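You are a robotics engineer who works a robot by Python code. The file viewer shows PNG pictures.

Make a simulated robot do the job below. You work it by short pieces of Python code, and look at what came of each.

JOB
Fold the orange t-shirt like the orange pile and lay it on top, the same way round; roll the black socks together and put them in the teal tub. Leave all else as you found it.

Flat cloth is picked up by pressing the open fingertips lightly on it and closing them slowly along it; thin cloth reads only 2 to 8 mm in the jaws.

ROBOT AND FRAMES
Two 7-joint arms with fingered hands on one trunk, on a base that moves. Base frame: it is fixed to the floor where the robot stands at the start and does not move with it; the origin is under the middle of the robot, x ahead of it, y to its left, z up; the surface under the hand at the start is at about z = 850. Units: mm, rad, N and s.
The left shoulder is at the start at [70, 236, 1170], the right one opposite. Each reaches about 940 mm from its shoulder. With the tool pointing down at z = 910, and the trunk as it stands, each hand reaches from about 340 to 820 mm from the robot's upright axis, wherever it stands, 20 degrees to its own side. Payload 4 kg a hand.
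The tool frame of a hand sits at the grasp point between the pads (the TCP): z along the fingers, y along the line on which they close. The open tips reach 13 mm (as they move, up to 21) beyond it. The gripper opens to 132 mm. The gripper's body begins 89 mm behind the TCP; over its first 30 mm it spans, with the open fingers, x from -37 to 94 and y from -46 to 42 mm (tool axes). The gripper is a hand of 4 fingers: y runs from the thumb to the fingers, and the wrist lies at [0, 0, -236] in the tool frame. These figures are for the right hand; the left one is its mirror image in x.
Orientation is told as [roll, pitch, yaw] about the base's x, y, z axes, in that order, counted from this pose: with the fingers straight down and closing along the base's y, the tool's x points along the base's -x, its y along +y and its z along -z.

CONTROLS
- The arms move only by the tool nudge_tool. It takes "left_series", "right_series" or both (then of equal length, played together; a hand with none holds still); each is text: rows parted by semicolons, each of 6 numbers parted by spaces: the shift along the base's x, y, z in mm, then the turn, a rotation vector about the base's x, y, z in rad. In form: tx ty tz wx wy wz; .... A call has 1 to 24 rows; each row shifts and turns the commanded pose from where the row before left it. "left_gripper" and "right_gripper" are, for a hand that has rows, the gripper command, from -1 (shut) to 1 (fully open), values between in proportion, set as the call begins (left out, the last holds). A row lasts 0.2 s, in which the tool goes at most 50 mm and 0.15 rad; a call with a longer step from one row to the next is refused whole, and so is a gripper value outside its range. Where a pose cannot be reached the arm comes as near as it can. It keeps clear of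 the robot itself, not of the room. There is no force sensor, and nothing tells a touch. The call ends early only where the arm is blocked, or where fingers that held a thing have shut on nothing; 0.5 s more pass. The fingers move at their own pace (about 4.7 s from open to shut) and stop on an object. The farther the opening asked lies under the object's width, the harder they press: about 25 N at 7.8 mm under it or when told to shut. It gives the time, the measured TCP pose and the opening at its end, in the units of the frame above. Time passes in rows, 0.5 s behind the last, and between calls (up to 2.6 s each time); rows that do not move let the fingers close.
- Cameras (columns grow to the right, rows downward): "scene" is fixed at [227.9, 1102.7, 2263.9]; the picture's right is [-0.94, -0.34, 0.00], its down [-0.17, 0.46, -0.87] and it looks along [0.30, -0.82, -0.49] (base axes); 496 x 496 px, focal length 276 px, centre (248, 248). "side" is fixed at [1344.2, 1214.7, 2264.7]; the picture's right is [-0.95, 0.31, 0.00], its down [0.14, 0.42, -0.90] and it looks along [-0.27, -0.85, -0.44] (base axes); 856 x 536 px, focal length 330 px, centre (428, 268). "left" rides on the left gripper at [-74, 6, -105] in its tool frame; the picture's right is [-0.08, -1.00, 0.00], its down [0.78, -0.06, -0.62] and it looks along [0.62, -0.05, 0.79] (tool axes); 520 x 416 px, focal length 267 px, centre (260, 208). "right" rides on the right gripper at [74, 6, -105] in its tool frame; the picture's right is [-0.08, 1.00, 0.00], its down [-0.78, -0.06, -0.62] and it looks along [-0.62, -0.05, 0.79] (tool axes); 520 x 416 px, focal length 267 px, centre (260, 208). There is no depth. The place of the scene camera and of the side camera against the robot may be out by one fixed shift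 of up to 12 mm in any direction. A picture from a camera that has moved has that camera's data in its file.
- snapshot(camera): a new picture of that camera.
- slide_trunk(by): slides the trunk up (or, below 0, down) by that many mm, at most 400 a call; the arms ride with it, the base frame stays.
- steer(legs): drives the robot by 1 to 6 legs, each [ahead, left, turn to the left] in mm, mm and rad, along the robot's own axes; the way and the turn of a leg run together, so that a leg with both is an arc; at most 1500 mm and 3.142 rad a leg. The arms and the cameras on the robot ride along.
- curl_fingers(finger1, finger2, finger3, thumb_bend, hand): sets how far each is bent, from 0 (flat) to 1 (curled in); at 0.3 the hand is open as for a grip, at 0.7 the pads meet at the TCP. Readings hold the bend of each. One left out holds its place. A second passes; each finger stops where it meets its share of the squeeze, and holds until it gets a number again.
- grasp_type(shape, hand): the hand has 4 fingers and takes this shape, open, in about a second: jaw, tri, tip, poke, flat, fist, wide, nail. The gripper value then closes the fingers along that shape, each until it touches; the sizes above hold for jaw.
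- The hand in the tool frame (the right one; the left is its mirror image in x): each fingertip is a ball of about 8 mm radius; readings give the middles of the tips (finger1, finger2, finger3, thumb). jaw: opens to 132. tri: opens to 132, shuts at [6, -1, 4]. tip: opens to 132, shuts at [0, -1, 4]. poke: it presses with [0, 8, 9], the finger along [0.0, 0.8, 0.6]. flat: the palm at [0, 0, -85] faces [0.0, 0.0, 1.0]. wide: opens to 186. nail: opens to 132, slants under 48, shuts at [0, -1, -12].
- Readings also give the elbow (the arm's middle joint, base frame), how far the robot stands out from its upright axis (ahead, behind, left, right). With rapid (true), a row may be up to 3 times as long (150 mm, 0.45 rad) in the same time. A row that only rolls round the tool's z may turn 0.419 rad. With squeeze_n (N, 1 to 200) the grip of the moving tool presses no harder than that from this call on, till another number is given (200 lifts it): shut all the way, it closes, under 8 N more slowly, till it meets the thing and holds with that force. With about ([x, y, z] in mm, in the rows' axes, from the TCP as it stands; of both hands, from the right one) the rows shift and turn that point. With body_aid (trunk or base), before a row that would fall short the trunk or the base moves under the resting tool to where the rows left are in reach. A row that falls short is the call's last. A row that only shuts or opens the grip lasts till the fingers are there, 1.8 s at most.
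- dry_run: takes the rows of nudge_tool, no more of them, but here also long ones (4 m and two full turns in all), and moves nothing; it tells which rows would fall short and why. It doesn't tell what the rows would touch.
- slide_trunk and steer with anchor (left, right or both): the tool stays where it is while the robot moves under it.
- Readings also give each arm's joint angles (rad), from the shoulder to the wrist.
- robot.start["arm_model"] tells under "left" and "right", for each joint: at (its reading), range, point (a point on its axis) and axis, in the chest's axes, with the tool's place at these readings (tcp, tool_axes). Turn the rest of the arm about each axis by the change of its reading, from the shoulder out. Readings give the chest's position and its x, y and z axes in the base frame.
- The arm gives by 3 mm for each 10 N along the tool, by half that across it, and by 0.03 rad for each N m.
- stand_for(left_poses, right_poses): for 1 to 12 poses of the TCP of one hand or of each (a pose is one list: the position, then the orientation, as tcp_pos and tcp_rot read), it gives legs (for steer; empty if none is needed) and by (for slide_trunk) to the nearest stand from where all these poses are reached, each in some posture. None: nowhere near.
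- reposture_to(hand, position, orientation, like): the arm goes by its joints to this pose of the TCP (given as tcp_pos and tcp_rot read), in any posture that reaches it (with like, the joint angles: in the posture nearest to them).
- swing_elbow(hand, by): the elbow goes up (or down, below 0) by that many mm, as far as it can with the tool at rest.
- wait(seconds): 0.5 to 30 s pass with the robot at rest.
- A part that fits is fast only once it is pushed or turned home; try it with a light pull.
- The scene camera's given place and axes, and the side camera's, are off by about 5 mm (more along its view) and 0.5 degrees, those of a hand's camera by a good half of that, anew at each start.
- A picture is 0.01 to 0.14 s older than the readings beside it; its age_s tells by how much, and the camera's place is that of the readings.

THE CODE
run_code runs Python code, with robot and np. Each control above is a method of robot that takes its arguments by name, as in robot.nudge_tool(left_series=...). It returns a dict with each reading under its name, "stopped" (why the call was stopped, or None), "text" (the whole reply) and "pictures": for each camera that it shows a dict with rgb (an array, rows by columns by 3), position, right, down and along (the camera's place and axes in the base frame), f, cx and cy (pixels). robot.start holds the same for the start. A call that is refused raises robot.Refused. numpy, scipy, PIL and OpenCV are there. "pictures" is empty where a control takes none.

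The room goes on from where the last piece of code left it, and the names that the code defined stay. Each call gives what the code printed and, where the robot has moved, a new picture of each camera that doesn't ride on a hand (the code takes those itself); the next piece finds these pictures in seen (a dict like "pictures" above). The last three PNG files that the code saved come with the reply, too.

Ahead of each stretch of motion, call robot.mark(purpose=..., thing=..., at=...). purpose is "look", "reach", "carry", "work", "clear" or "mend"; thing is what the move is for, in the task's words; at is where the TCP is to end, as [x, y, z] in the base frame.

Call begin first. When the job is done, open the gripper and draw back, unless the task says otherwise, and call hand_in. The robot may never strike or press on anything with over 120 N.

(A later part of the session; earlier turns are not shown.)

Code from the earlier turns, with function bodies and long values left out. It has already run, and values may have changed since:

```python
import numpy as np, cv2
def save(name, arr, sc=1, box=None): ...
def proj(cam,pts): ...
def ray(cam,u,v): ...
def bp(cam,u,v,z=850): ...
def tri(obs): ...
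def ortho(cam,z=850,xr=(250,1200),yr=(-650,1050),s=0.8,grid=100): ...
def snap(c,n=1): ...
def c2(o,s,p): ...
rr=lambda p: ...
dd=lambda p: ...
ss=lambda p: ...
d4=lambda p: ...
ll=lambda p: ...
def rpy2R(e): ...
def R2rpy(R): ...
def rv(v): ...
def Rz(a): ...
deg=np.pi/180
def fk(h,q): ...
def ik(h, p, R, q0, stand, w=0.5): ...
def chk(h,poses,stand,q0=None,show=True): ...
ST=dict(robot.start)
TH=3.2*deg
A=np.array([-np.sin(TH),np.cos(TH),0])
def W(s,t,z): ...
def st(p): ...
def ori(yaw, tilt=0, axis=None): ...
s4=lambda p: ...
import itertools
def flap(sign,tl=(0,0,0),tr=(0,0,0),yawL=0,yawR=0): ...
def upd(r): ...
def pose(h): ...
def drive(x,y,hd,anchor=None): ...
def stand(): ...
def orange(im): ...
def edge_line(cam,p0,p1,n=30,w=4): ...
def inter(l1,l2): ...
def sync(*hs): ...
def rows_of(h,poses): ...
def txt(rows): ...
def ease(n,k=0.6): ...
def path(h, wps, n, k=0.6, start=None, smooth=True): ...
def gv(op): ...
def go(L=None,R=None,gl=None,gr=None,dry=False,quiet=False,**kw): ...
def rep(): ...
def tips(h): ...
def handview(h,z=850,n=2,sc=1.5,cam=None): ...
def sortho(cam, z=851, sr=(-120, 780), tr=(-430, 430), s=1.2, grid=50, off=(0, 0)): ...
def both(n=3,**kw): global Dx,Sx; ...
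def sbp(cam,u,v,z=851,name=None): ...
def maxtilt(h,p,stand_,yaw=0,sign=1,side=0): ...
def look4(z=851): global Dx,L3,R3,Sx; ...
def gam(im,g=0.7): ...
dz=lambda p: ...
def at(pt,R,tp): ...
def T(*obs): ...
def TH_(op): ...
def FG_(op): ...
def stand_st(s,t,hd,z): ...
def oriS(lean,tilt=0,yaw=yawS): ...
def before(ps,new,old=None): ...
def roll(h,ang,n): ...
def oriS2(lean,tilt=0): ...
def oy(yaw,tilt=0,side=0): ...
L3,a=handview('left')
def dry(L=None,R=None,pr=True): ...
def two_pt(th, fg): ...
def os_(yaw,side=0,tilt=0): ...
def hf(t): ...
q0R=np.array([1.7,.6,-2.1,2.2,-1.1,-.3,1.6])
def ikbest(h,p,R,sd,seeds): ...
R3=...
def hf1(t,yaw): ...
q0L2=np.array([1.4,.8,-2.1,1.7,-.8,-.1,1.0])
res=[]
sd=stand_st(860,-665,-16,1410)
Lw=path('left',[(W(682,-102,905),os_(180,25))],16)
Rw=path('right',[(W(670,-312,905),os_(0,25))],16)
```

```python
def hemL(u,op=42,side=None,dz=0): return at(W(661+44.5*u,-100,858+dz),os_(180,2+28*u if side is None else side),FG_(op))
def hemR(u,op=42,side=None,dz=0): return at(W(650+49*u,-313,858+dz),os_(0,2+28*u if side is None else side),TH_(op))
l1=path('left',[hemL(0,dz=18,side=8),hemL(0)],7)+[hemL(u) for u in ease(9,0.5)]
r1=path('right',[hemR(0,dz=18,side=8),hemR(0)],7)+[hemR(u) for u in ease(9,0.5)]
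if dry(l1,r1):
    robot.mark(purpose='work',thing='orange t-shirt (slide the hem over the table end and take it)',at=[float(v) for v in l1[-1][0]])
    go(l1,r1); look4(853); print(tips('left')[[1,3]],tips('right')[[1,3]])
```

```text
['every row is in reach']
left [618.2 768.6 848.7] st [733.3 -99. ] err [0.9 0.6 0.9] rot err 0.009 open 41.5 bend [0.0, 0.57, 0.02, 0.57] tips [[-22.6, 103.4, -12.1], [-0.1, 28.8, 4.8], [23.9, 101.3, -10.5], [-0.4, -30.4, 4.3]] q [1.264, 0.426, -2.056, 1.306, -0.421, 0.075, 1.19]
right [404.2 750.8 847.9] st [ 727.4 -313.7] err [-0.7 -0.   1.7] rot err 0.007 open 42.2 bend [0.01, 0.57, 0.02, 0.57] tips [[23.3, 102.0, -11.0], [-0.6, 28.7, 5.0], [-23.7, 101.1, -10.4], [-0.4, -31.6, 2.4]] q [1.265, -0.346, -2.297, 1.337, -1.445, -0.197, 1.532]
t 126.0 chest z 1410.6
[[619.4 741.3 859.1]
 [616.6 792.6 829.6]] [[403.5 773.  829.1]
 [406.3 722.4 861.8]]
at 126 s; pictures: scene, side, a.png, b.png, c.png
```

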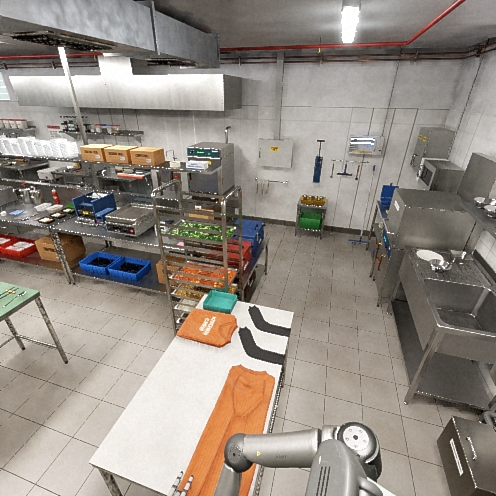

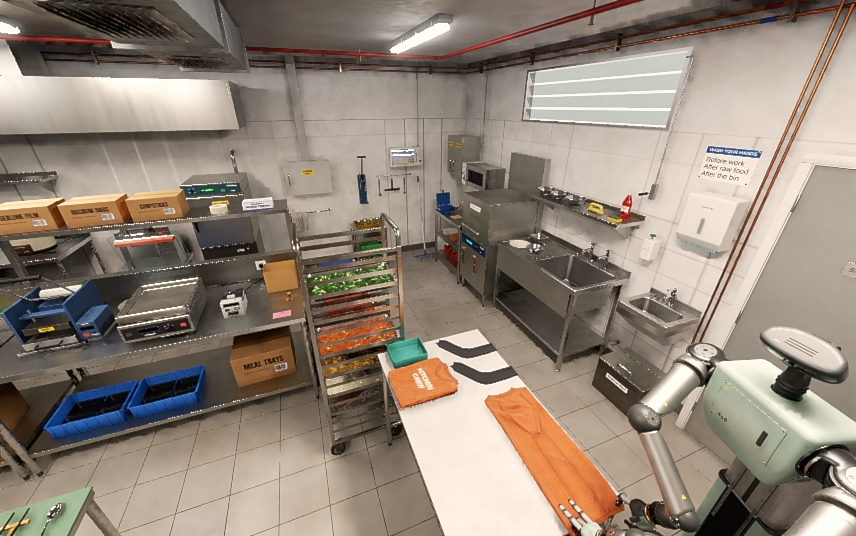

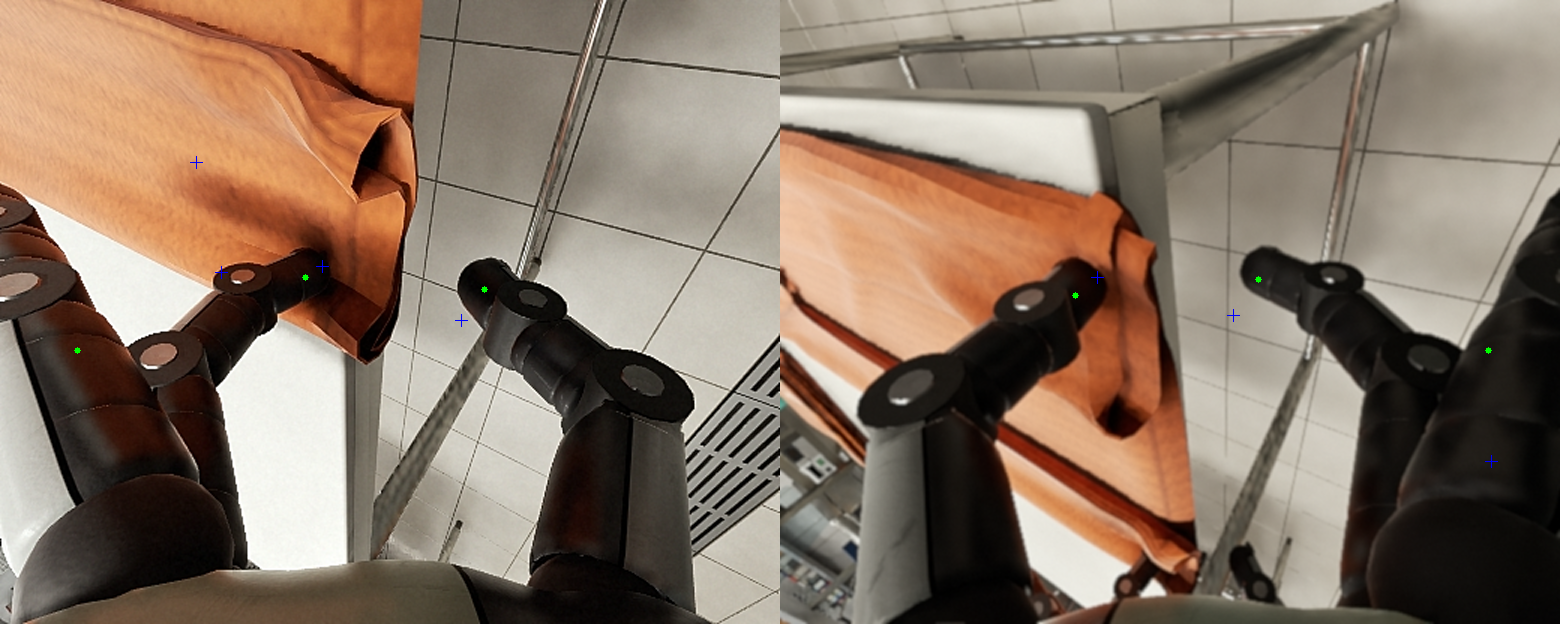

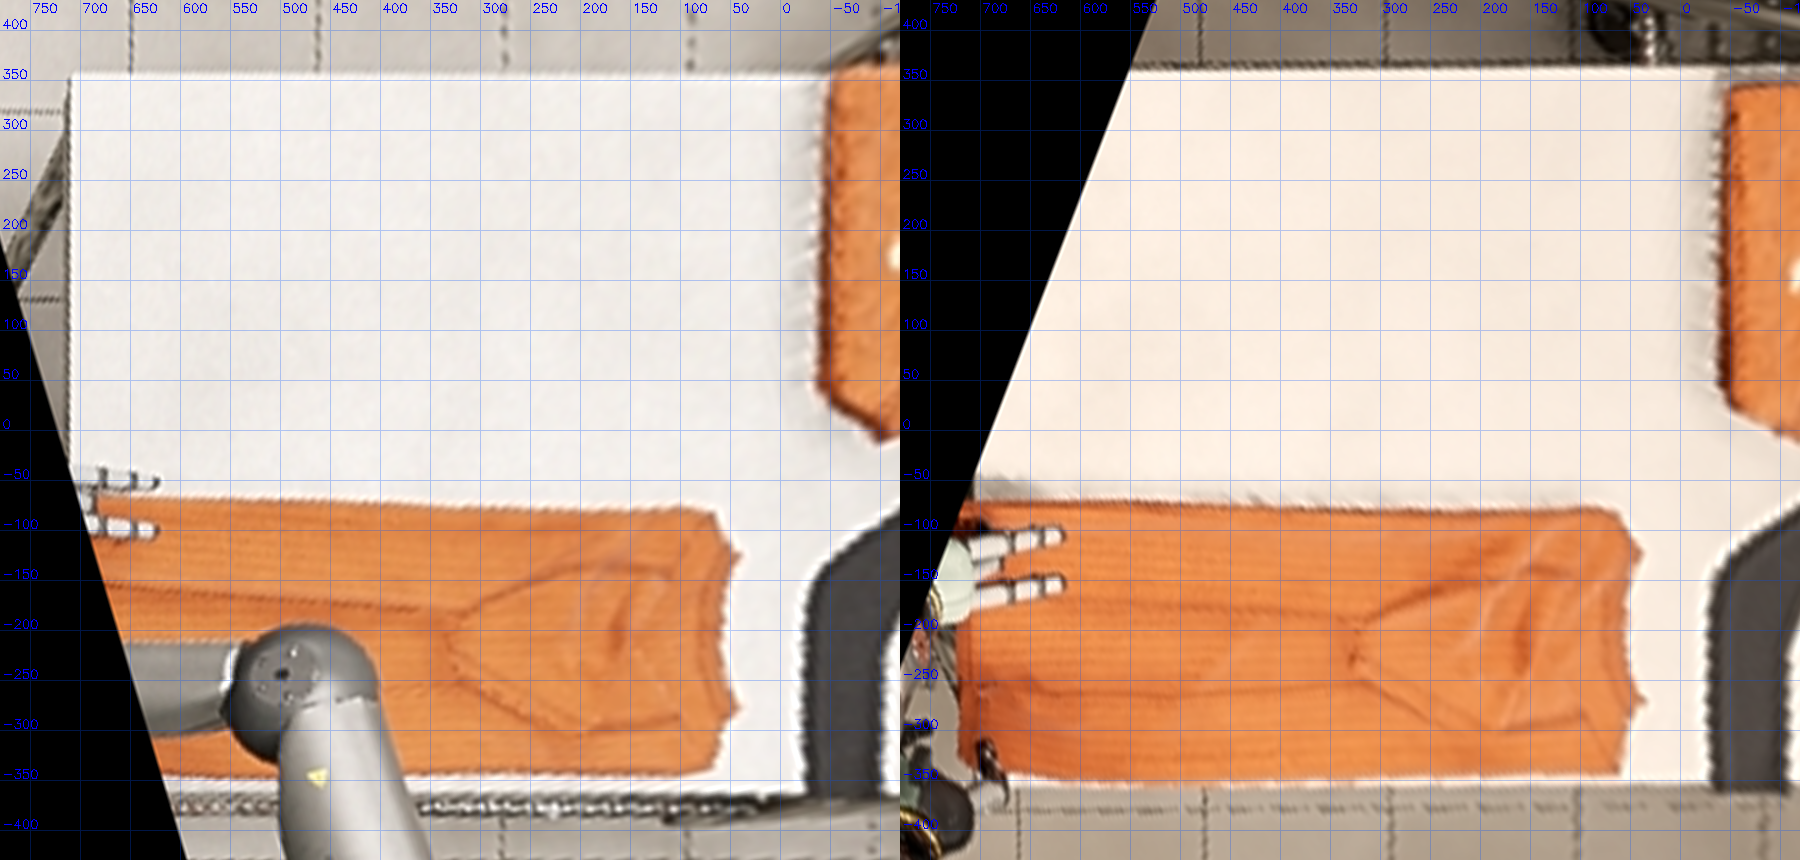

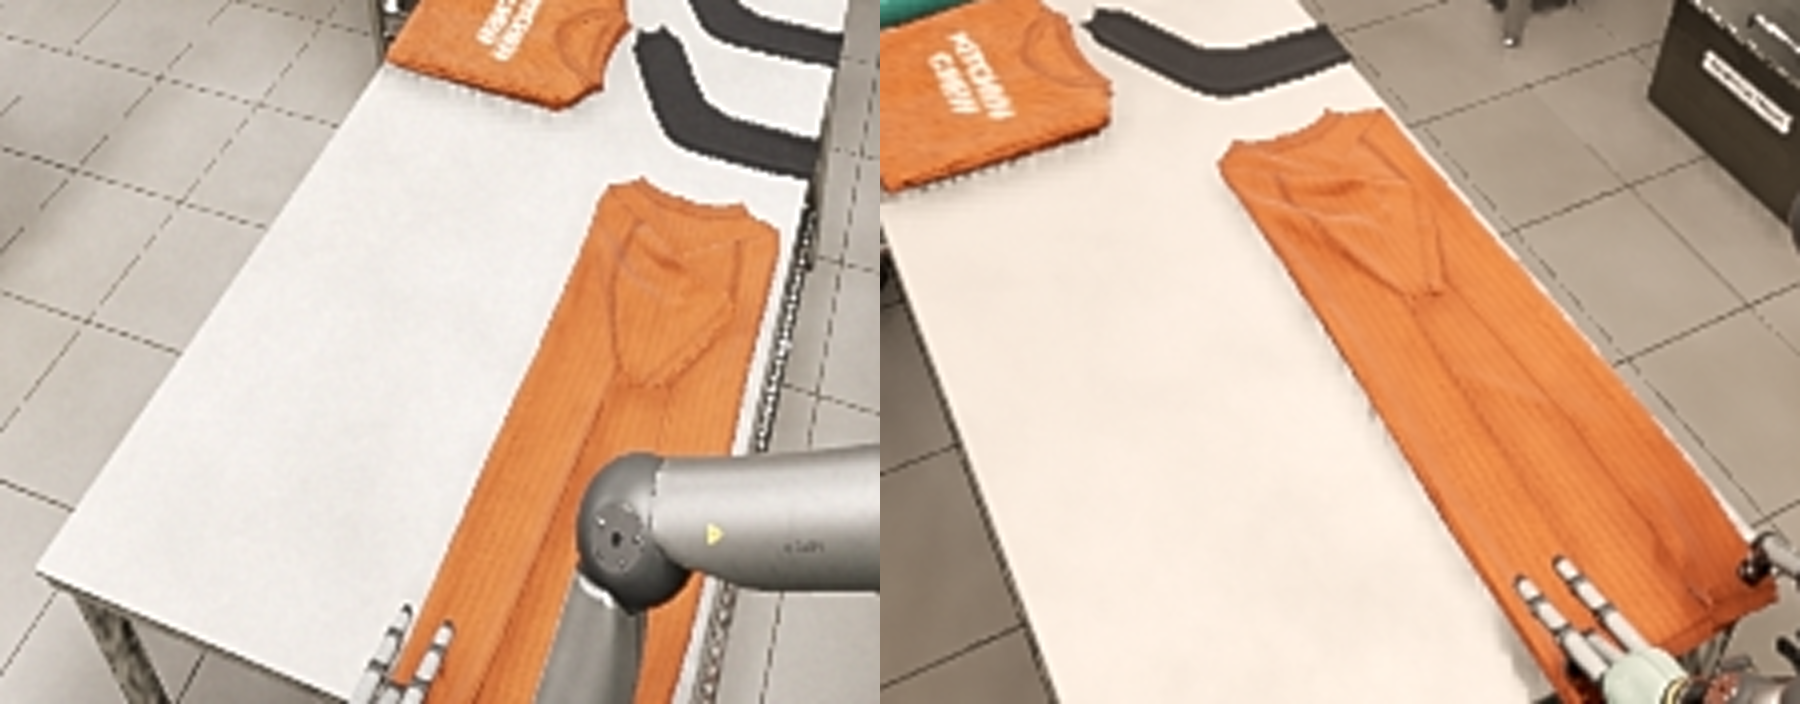

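```python
ops=[max(42-5.6*(i+1),3) for i in range(9)]; sds=[30,30,30,29,27,24,21,20,20]; dzs=[0.5,0.5,0.5,0.5,0.5,1,1.5,2,2.5]
l1=[hemL(1,o,s_,d) for o,s_,d in zip(ops,sds,dzs)]; r1=[hemR(1,o,s_,d) for o,s_,d in zip(ops,sds,dzs)]
l1+=path('left',[(l1[-1][0]-8*A+[0,0,30],os_(180,17))],4,start=l1[-1]); r1+=path('right',[(r1[-1][0]-8*A+[0,0,30],os_(0,17))],4,start=r1[-1])
if dry(l1,r1):
    go(l1,r1,0,0)
    L3,a=handview('left'); R3,b=handview('right'); save('a.png',np.hstack([a,b]))
    save('b.png',np.hstack([cv2.resize(gam(L3['rgb'][100:280,160:360]),None,fx=4,fy=4,interpolation=cv2.INTER_CUBIC),cv2.resize(gam(R3['rgb'][100:280,140:340]),None,fx=4,fy=4,interpolation=cv2.INTER_CUBIC)]))
```

```text
['every row is in reach']
left [619.1 744.4 891.4] st [709.1 -99.5] err [ 0.5  1.3 -0.5] rot err 0.006 open 0.0 bend [0.18, 0.67, 0.14, 0.7] tips [[-23.6, 84.3, 1.1], [-0.2, 12.8, 6.3], [23.5, 90.0, -2.6], [0.0, -6.1, 4.0]] q [1.419, 0.253, -2.07, 1.293, -0.721, 0.054, 1.386]
right [405.3 727.4 891. ] st [ 704.  -313.9] err [-1.   1.3  0.5] rot err 0.004 open 7.8 bend [0.2, 0.75, 0.23, 0.61] tips [[23.5, 84.5, 0.8], [0.4, -4.5, 2.5], [-22.6, 81.0, 1.2], [-0.2, -24.3, 3.0]] q [1.442, -0.047, -2.175, 1.728, -1.299, -0.244, 1.522]
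t 129.8 chest z 1409.2
at 130 s; pictures: scene, side, a.png, b.png
```

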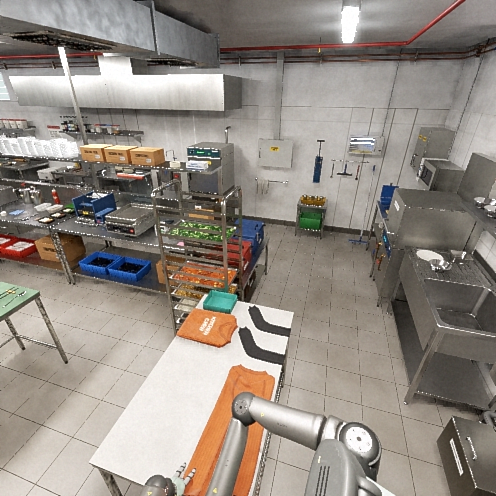

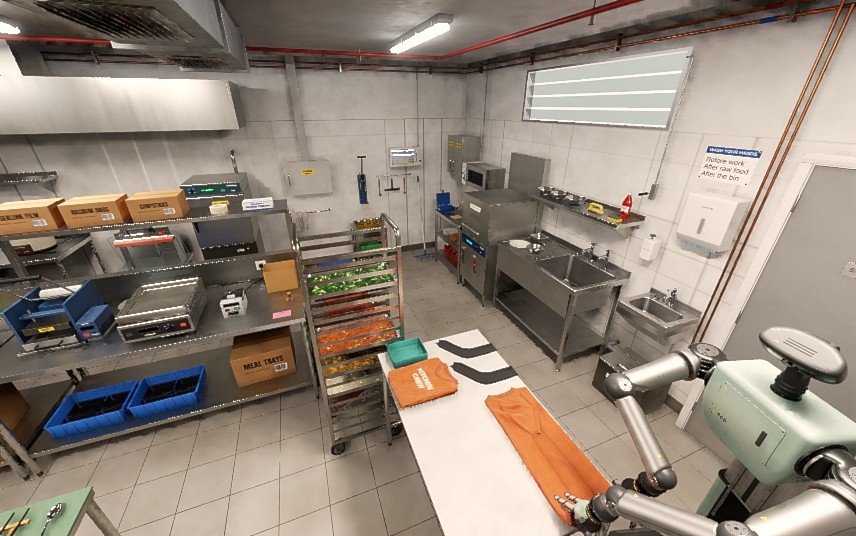

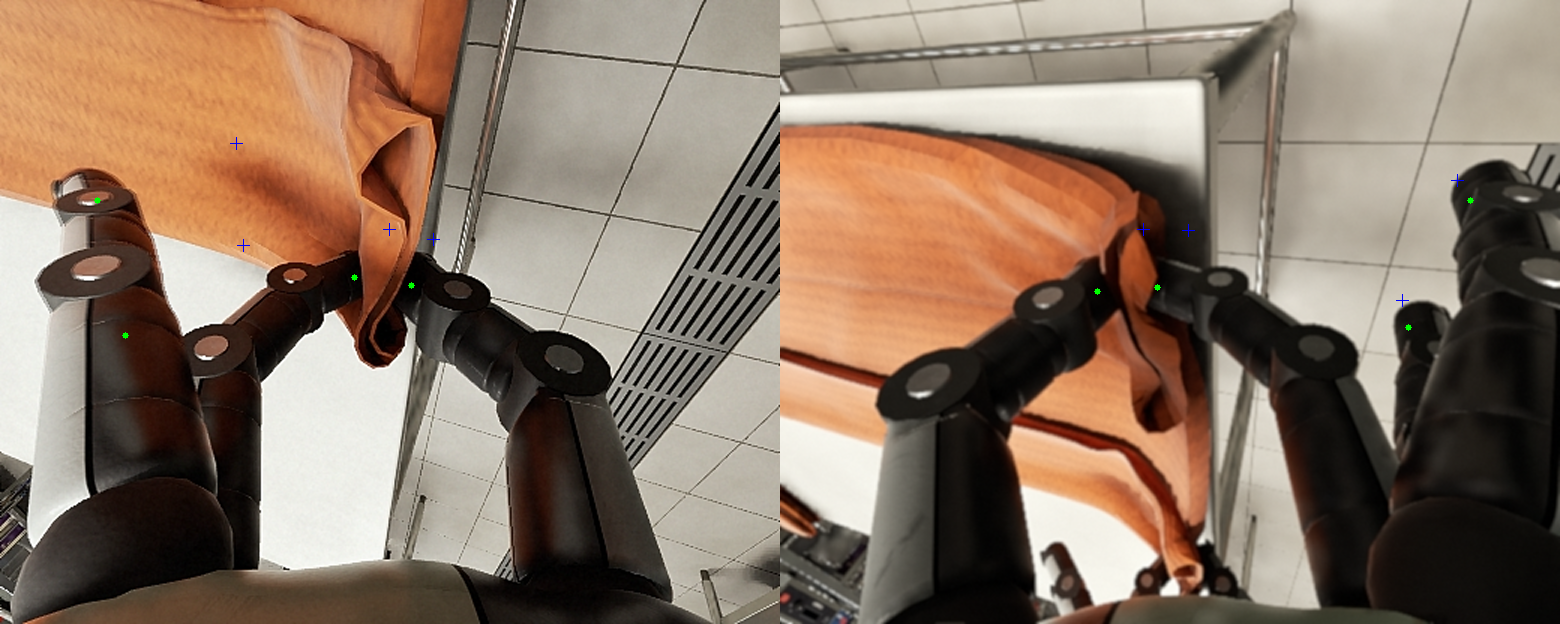

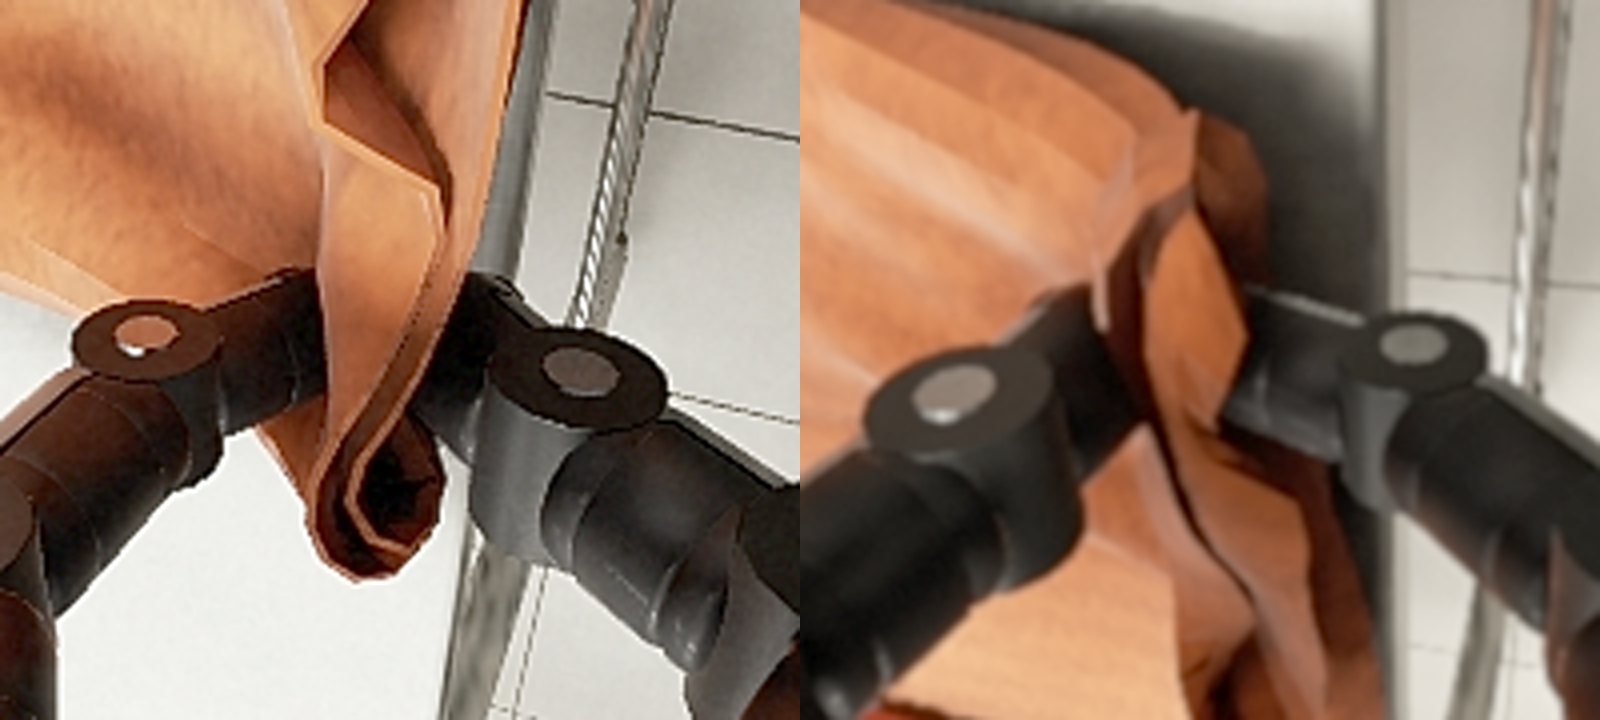

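```python
PL=(0,3.3,5); PR=(0,-14,2.7)
def pt(h,tp): p,R=pose(h); q=p+R@np.array(tp); return np.r_[st(q),q[2]]
print(pt('left',PL),pt('right',PR))
l1=path('left',[at(W(665,-100,950),os_(180,10),PL),at(W(612,-100,1020),os_(180,3),PL)],10,k=0.6)
r1=path('right',[at(W(656,-314,945),os_(0,10),PR),at(W(610,-314,1012),os_(0,3),PR)],10,k=0.6)
if dry(l1,r1):
    robot.mark(purpose='work',thing='orange t-shirt (fold the hem up to the shoulders)',at=[float(v) for v in W(80,-100,875)])
    go(l1,r1); look4(853)
```

```text
[704.4 -99.5 887.6] [ 689.8 -313.8  892.5]
['every row is in reach']
left [ 625.   653.  1024.3] st [617.5 -98.7] err [ 1.2  2.  -0.5] rot err 0.006 open 0.0 bend [0.18, 0.67, 0.14, 0.7] tips [[-23.2, 83.5, 1.6], [-0.2, 12.8, 6.3], [22.9, 89.0, -1.0], [0.0, -6.1, 4.0]] q [1.628, -0.18, -2.032, 0.895, -1.166, 0.339, 1.442]
right [ 408.2  649.2 1014. ] st [ 625.8 -315.4] err [-1.5  1.6  0. ] rot err 0.007 open 6.5 bend [0.26, 0.75, 0.27, 0.61] tips [[23.9, 78.4, 3.7], [0.4, -4.5, 2.5], [-23.8, 78.4, 4.8], [-0.3, -23.5, 3.2]] q [1.716, 0.482, -2.035, 2.145, -1.213, -0.12, 1.318]
t 133.3 chest z 1410.2
at 133 s; pictures: scene, side, a.png, b.png, c.png
```

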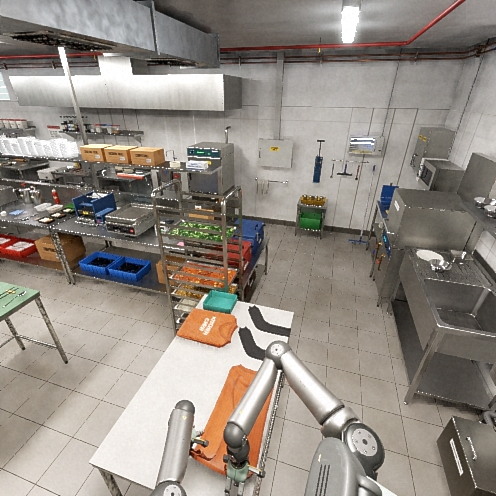

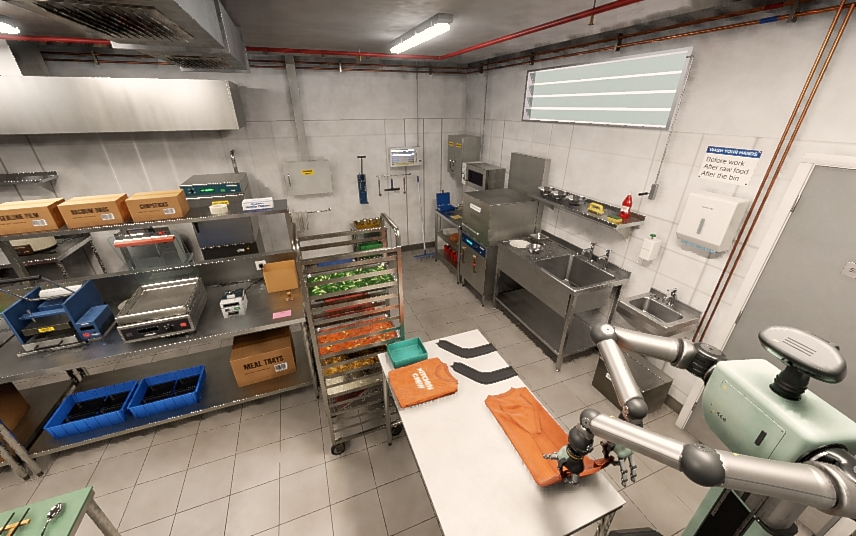

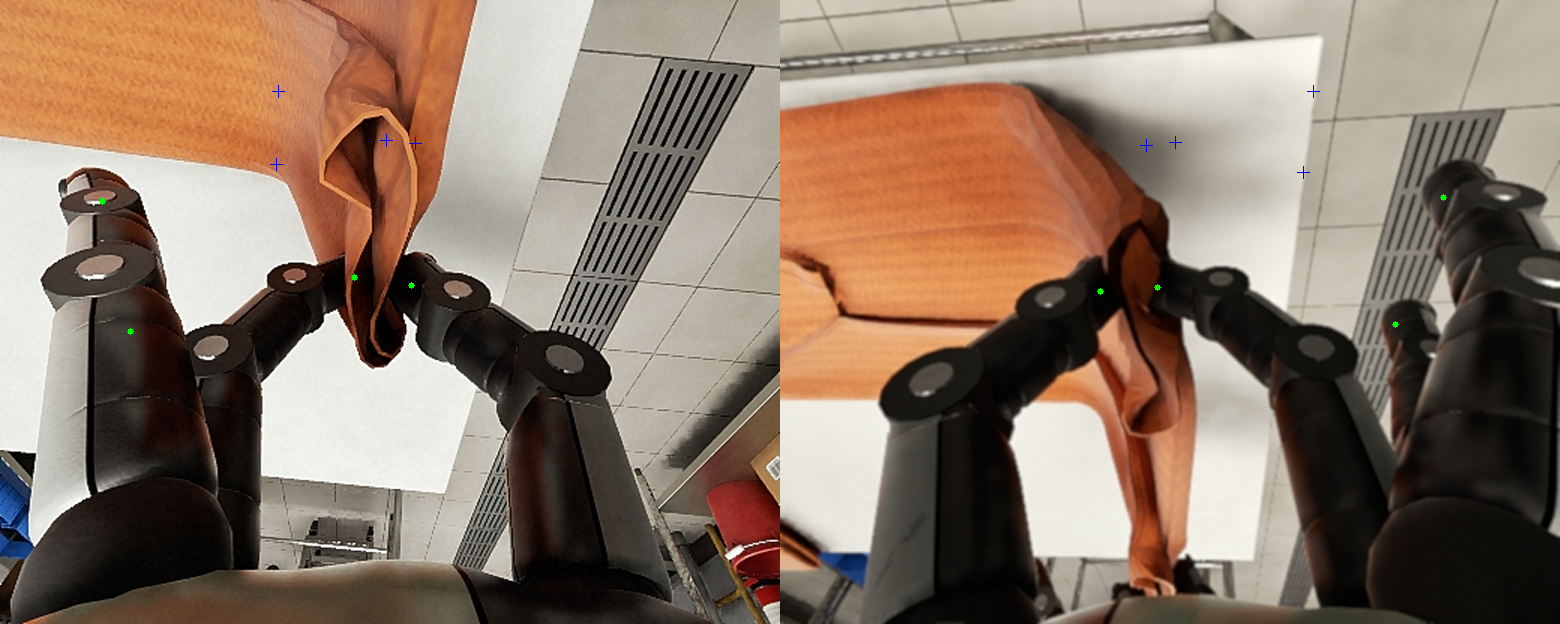

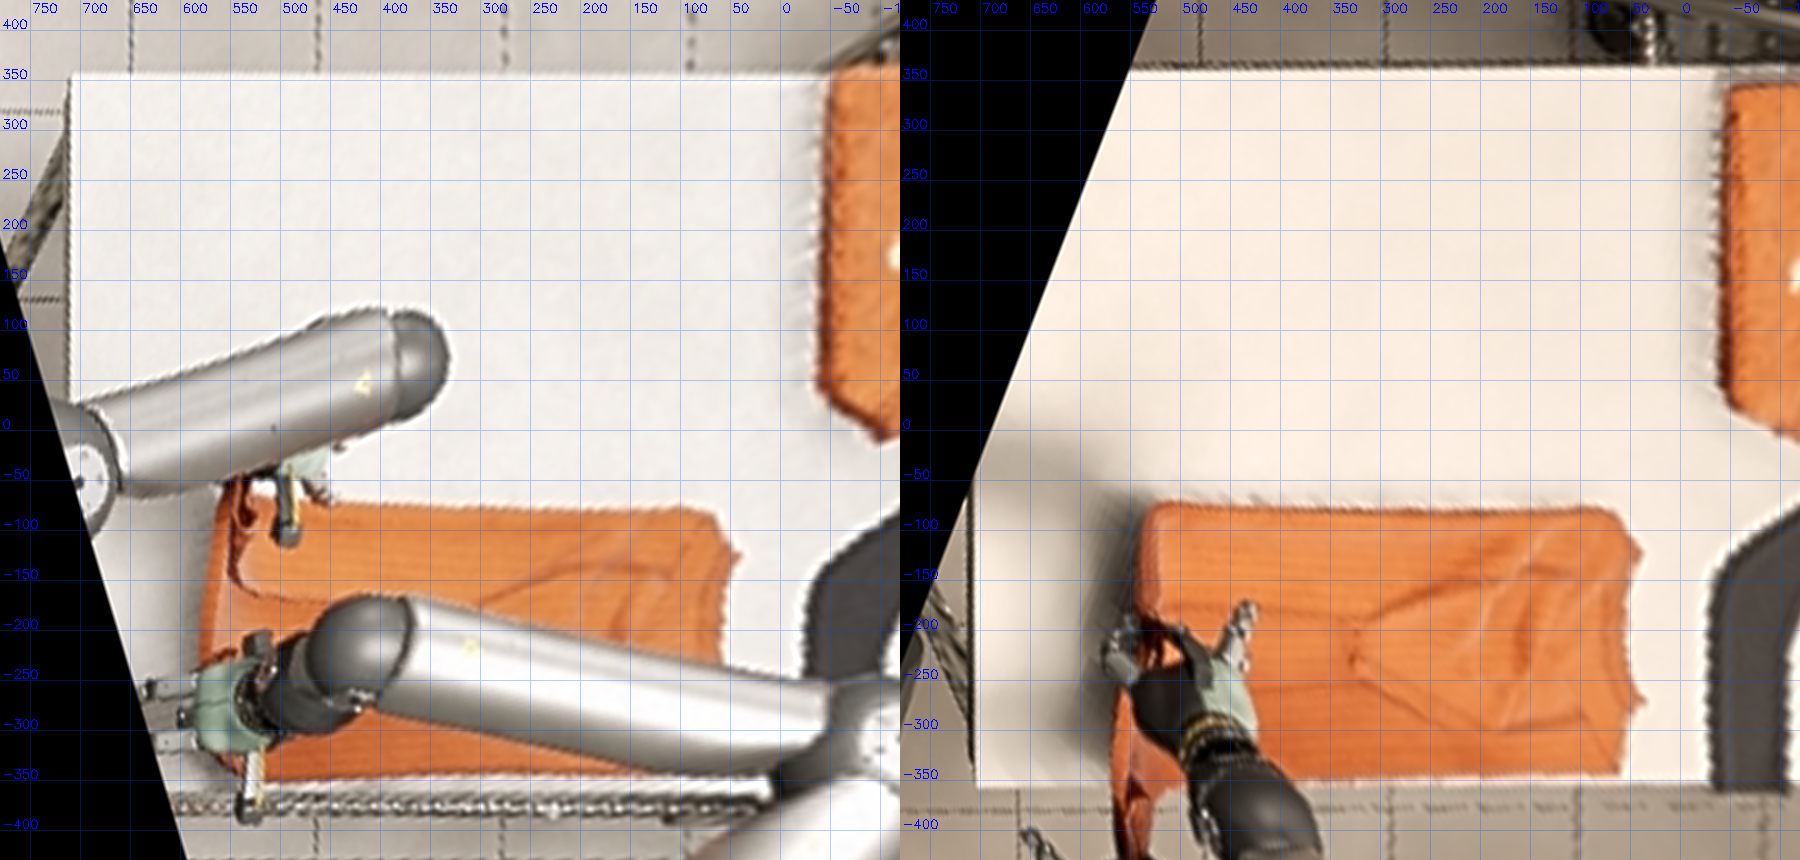

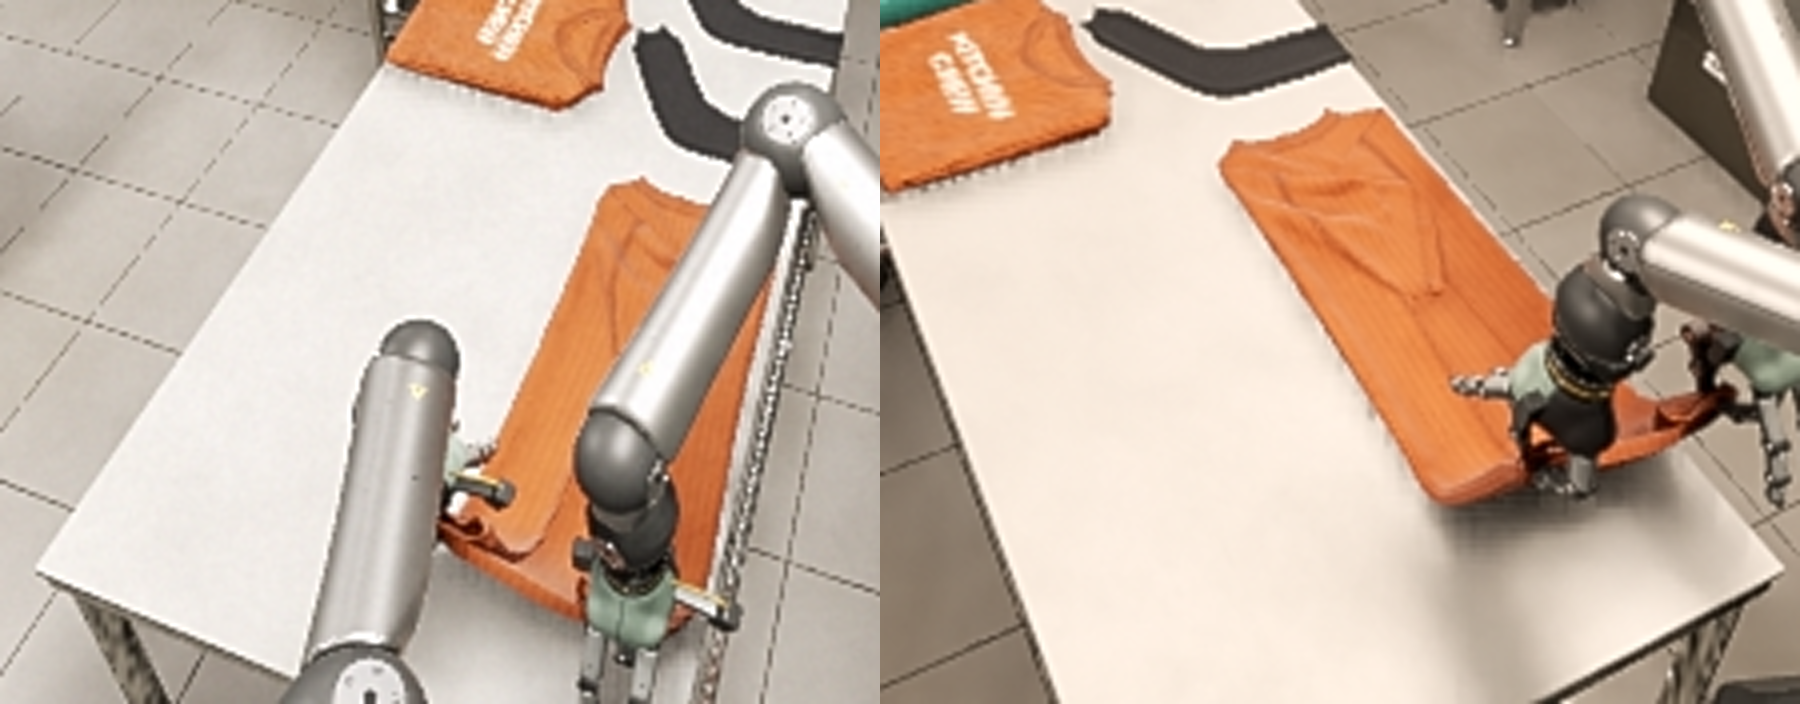

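```python
def axis_st(): x,y,h=ST['robot x, y, heading']; return np.r_[st([x,y]),(h-TH)/deg]
print(axis_st())
a=axis_st(); sd=stand_st(a[0]-110,a[1],a[2],0); drive(*sd[:3]); sync(); print(axis_st(),pt('left',PL),pt('right',PR))
sl=pt('left',PL)[0]
l1=path('left',[at(W(sl+2,-98,1128),os_(180,0),PL)],7); r1=path('right',[at(W(sl+2,-317,1118),os_(0,0),PR)],7)
if dry(l1,r1):
    go(l1,r1); look4(853)
```

```text
[ 867.3 -661.3  -17. ]
[ 753.3 -662.6  -17. ] [ 500.1 -100.4 1018.9] [ 498.5 -316.1 1011.9]
['every row is in reach']
left [ 632.2  542.6 1133.8] st [506.8 -97.7] err [0.3 1.4 0.8] rot err 0.002 open 0.0 bend [0.18, 0.67, 0.14, 0.7] tips [[-23.2, 83.5, 1.6], [-0.2, 12.8, 6.3], [22.9, 89.0, -1.0], [0.0, -6.1, 4.0]] q [1.854, -0.234, -2.075, 0.894, -1.281, 0.565, 1.44]
right [ 413.1  541.1 1121.3] st [ 517.6 -316.5] err [0.4 1.5 0.6] rot err 0.006 open 6.5 bend [0.26, 0.75, 0.27, 0.61] tips [[23.9, 78.4, 3.7], [0.4, -4.5, 2.5], [-23.8, 78.4, 4.8], [-0.3, -23.5, 3.2]] q [1.976, 0.55, -1.944, 2.257, -1.243, 0.168, 1.368]
t 138.7 chest z 1410.0
at 139 s; pictures: scene, side, a.png, b.png, c.png
```

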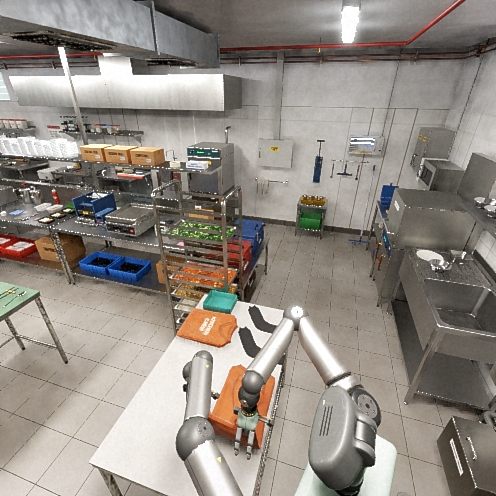

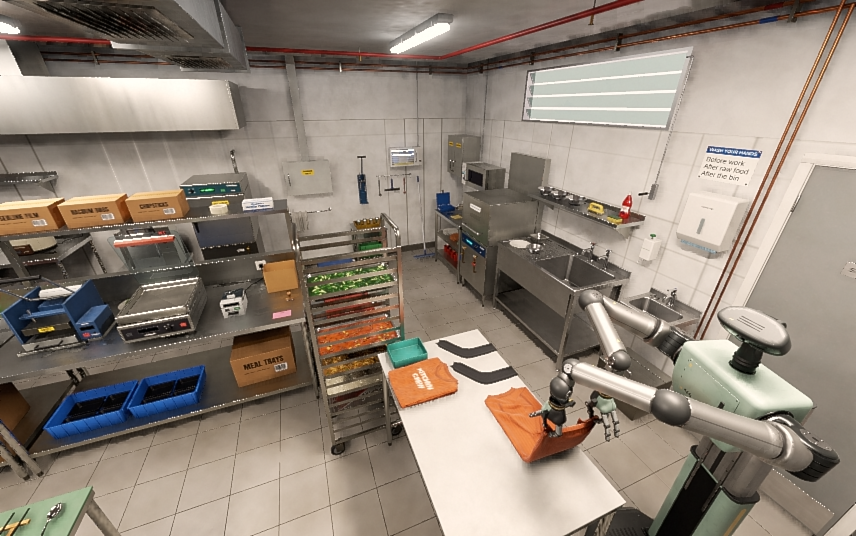

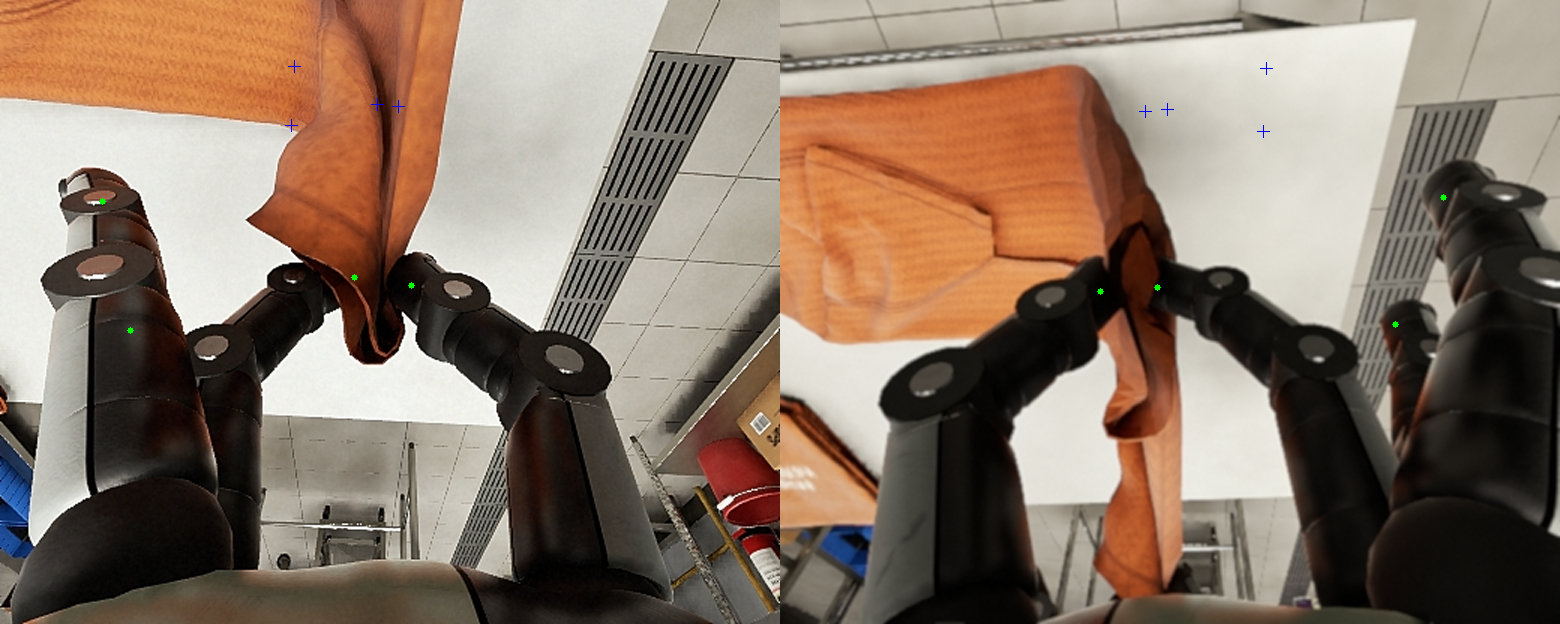

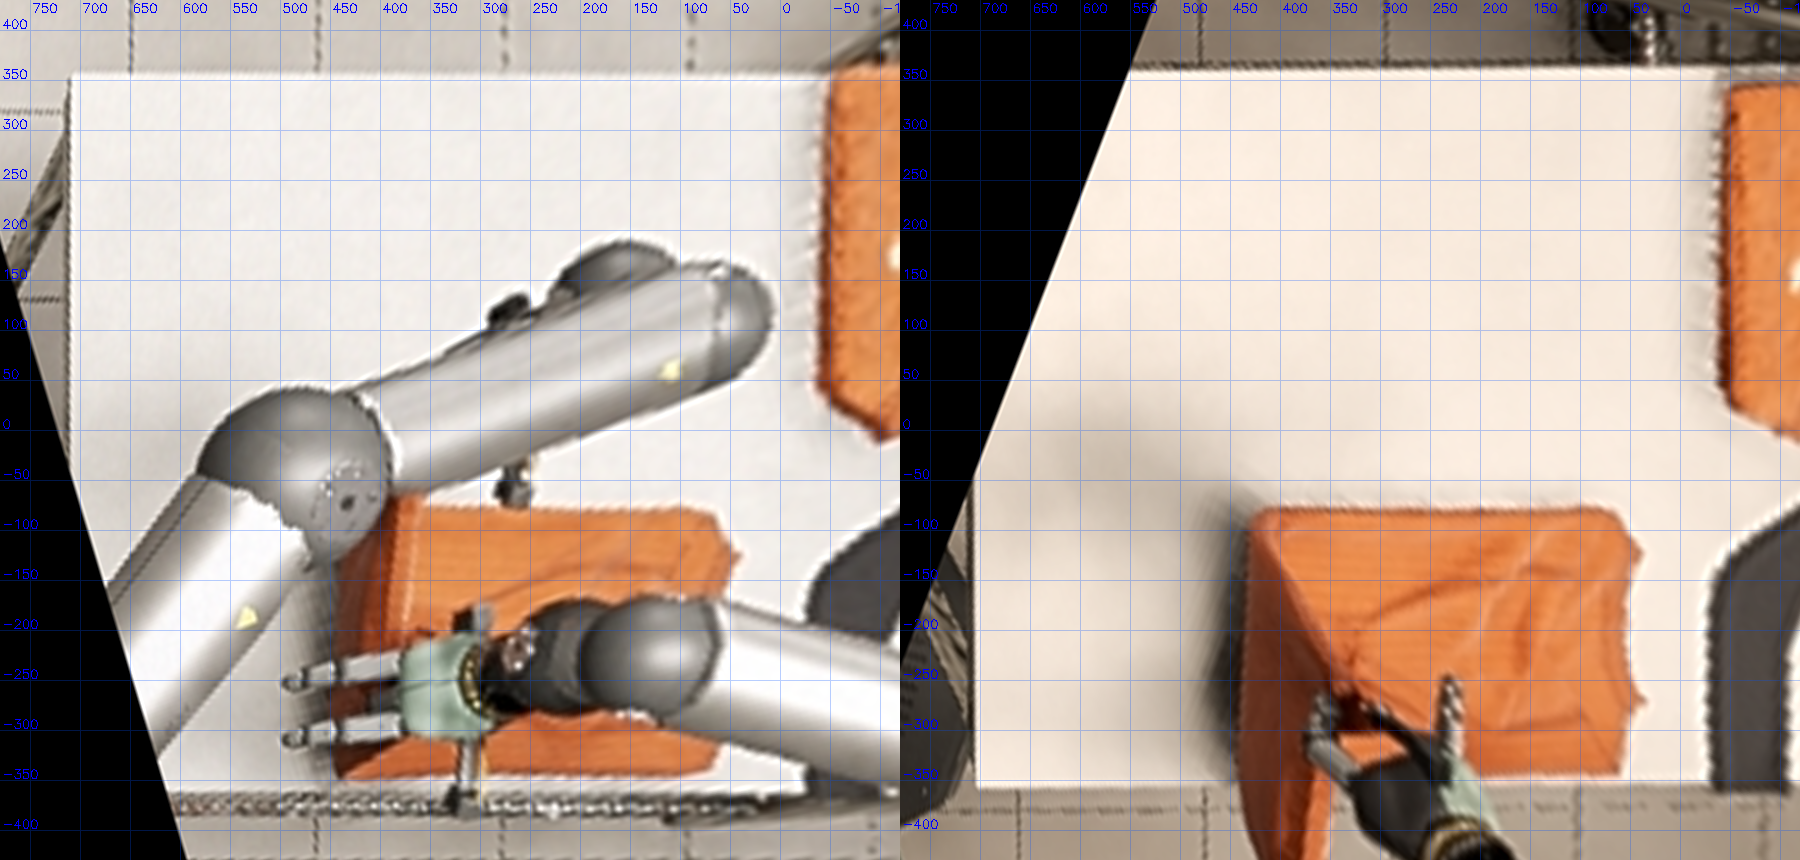

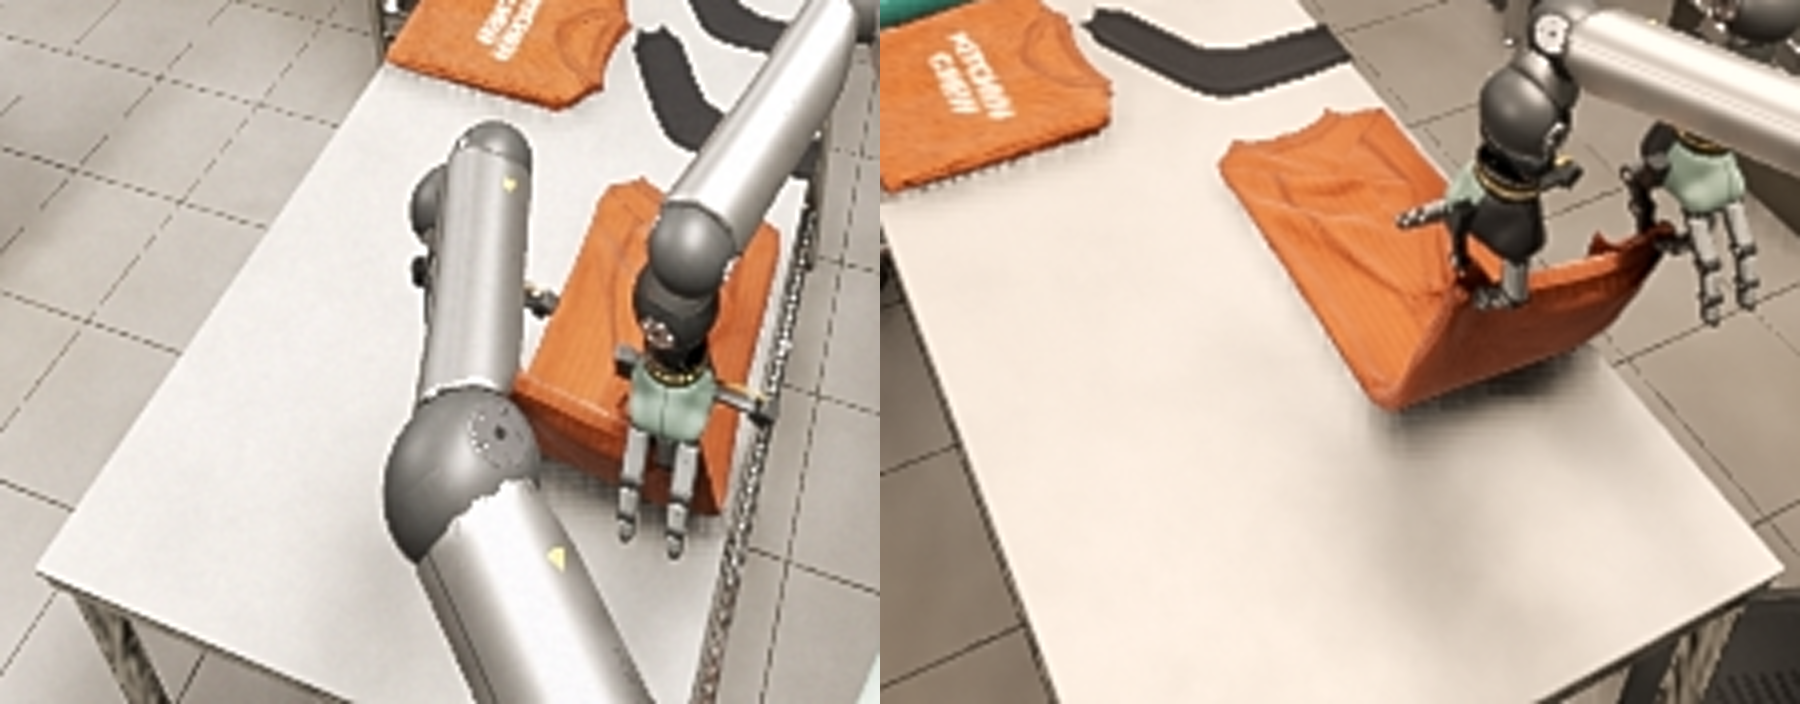

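```python
rep()
print(PL,PR,pt('left',PL),pt('right',PR),axis_st())
```

```text
left [ 632.2  542.6 1133.8] st [506.8 -97.7] err [0.3 1.4 0.8] rot err 0.002 open 0.0 bend [0.18, 0.67, 0.14, 0.7] tips [[-23.2, 83.5, 1.6], [-0.2, 12.8, 6.3], [22.9, 89.0, -1.0], [0.0, -6.1, 4.0]] q [1.854, -0.234, -2.075, 0.894, -1.281, 0.565, 1.44]
right [ 413.1  541.1 1121.3] st [ 517.6 -316.5] err [0.4 1.5 0.6] rot err 0.006 open 6.5 bend [0.26, 0.75, 0.27, 0.61] tips [[23.9, 78.4, 3.7], [0.4, -4.5, 2.5], [-23.8, 78.4, 4.8], [-0.3, -23.5, 3.2]] q [1.976, 0.55, -1.944, 2.257, -1.243, 0.168, 1.368]
t 138.7 chest z 1410.0
(0, 3.3, 5) (0, -14, 2.7) [ 503.5  -97.7 1128.8] [ 503.6 -316.5 1118.7] [ 753.7 -662.6  -17. ]
at 139 s; pictures: none, as the robot has not moved
```

```python
look4()
print(ST.keys())
```

```text
dict_keys(['stopped', 'text', 'clock', 'left_tcp_pos', 'left_tcp_rot', 'left_opening', 'left_shape', 'left_bend', 'left_fingertips', 'left_joint angles', 'left_elbow', 'right_tcp_pos', 'right_tcp_rot', 'right_opening', 'right_shape', 'right_bend', 'right_fingertips', 'right_joint angles', 'right_elbow', 'trunk travel left (down, up)', 'robot x, y, heading', 'stands out', 'chest position', 'chest axes', 'pictures', 'arm_model', 'stopped in leg 1', "left joints allow a turn about the tool's z of", "right joints allow a turn about the tool's z of"])
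at 139 s; pictures: a.png, b.png, c.png
```

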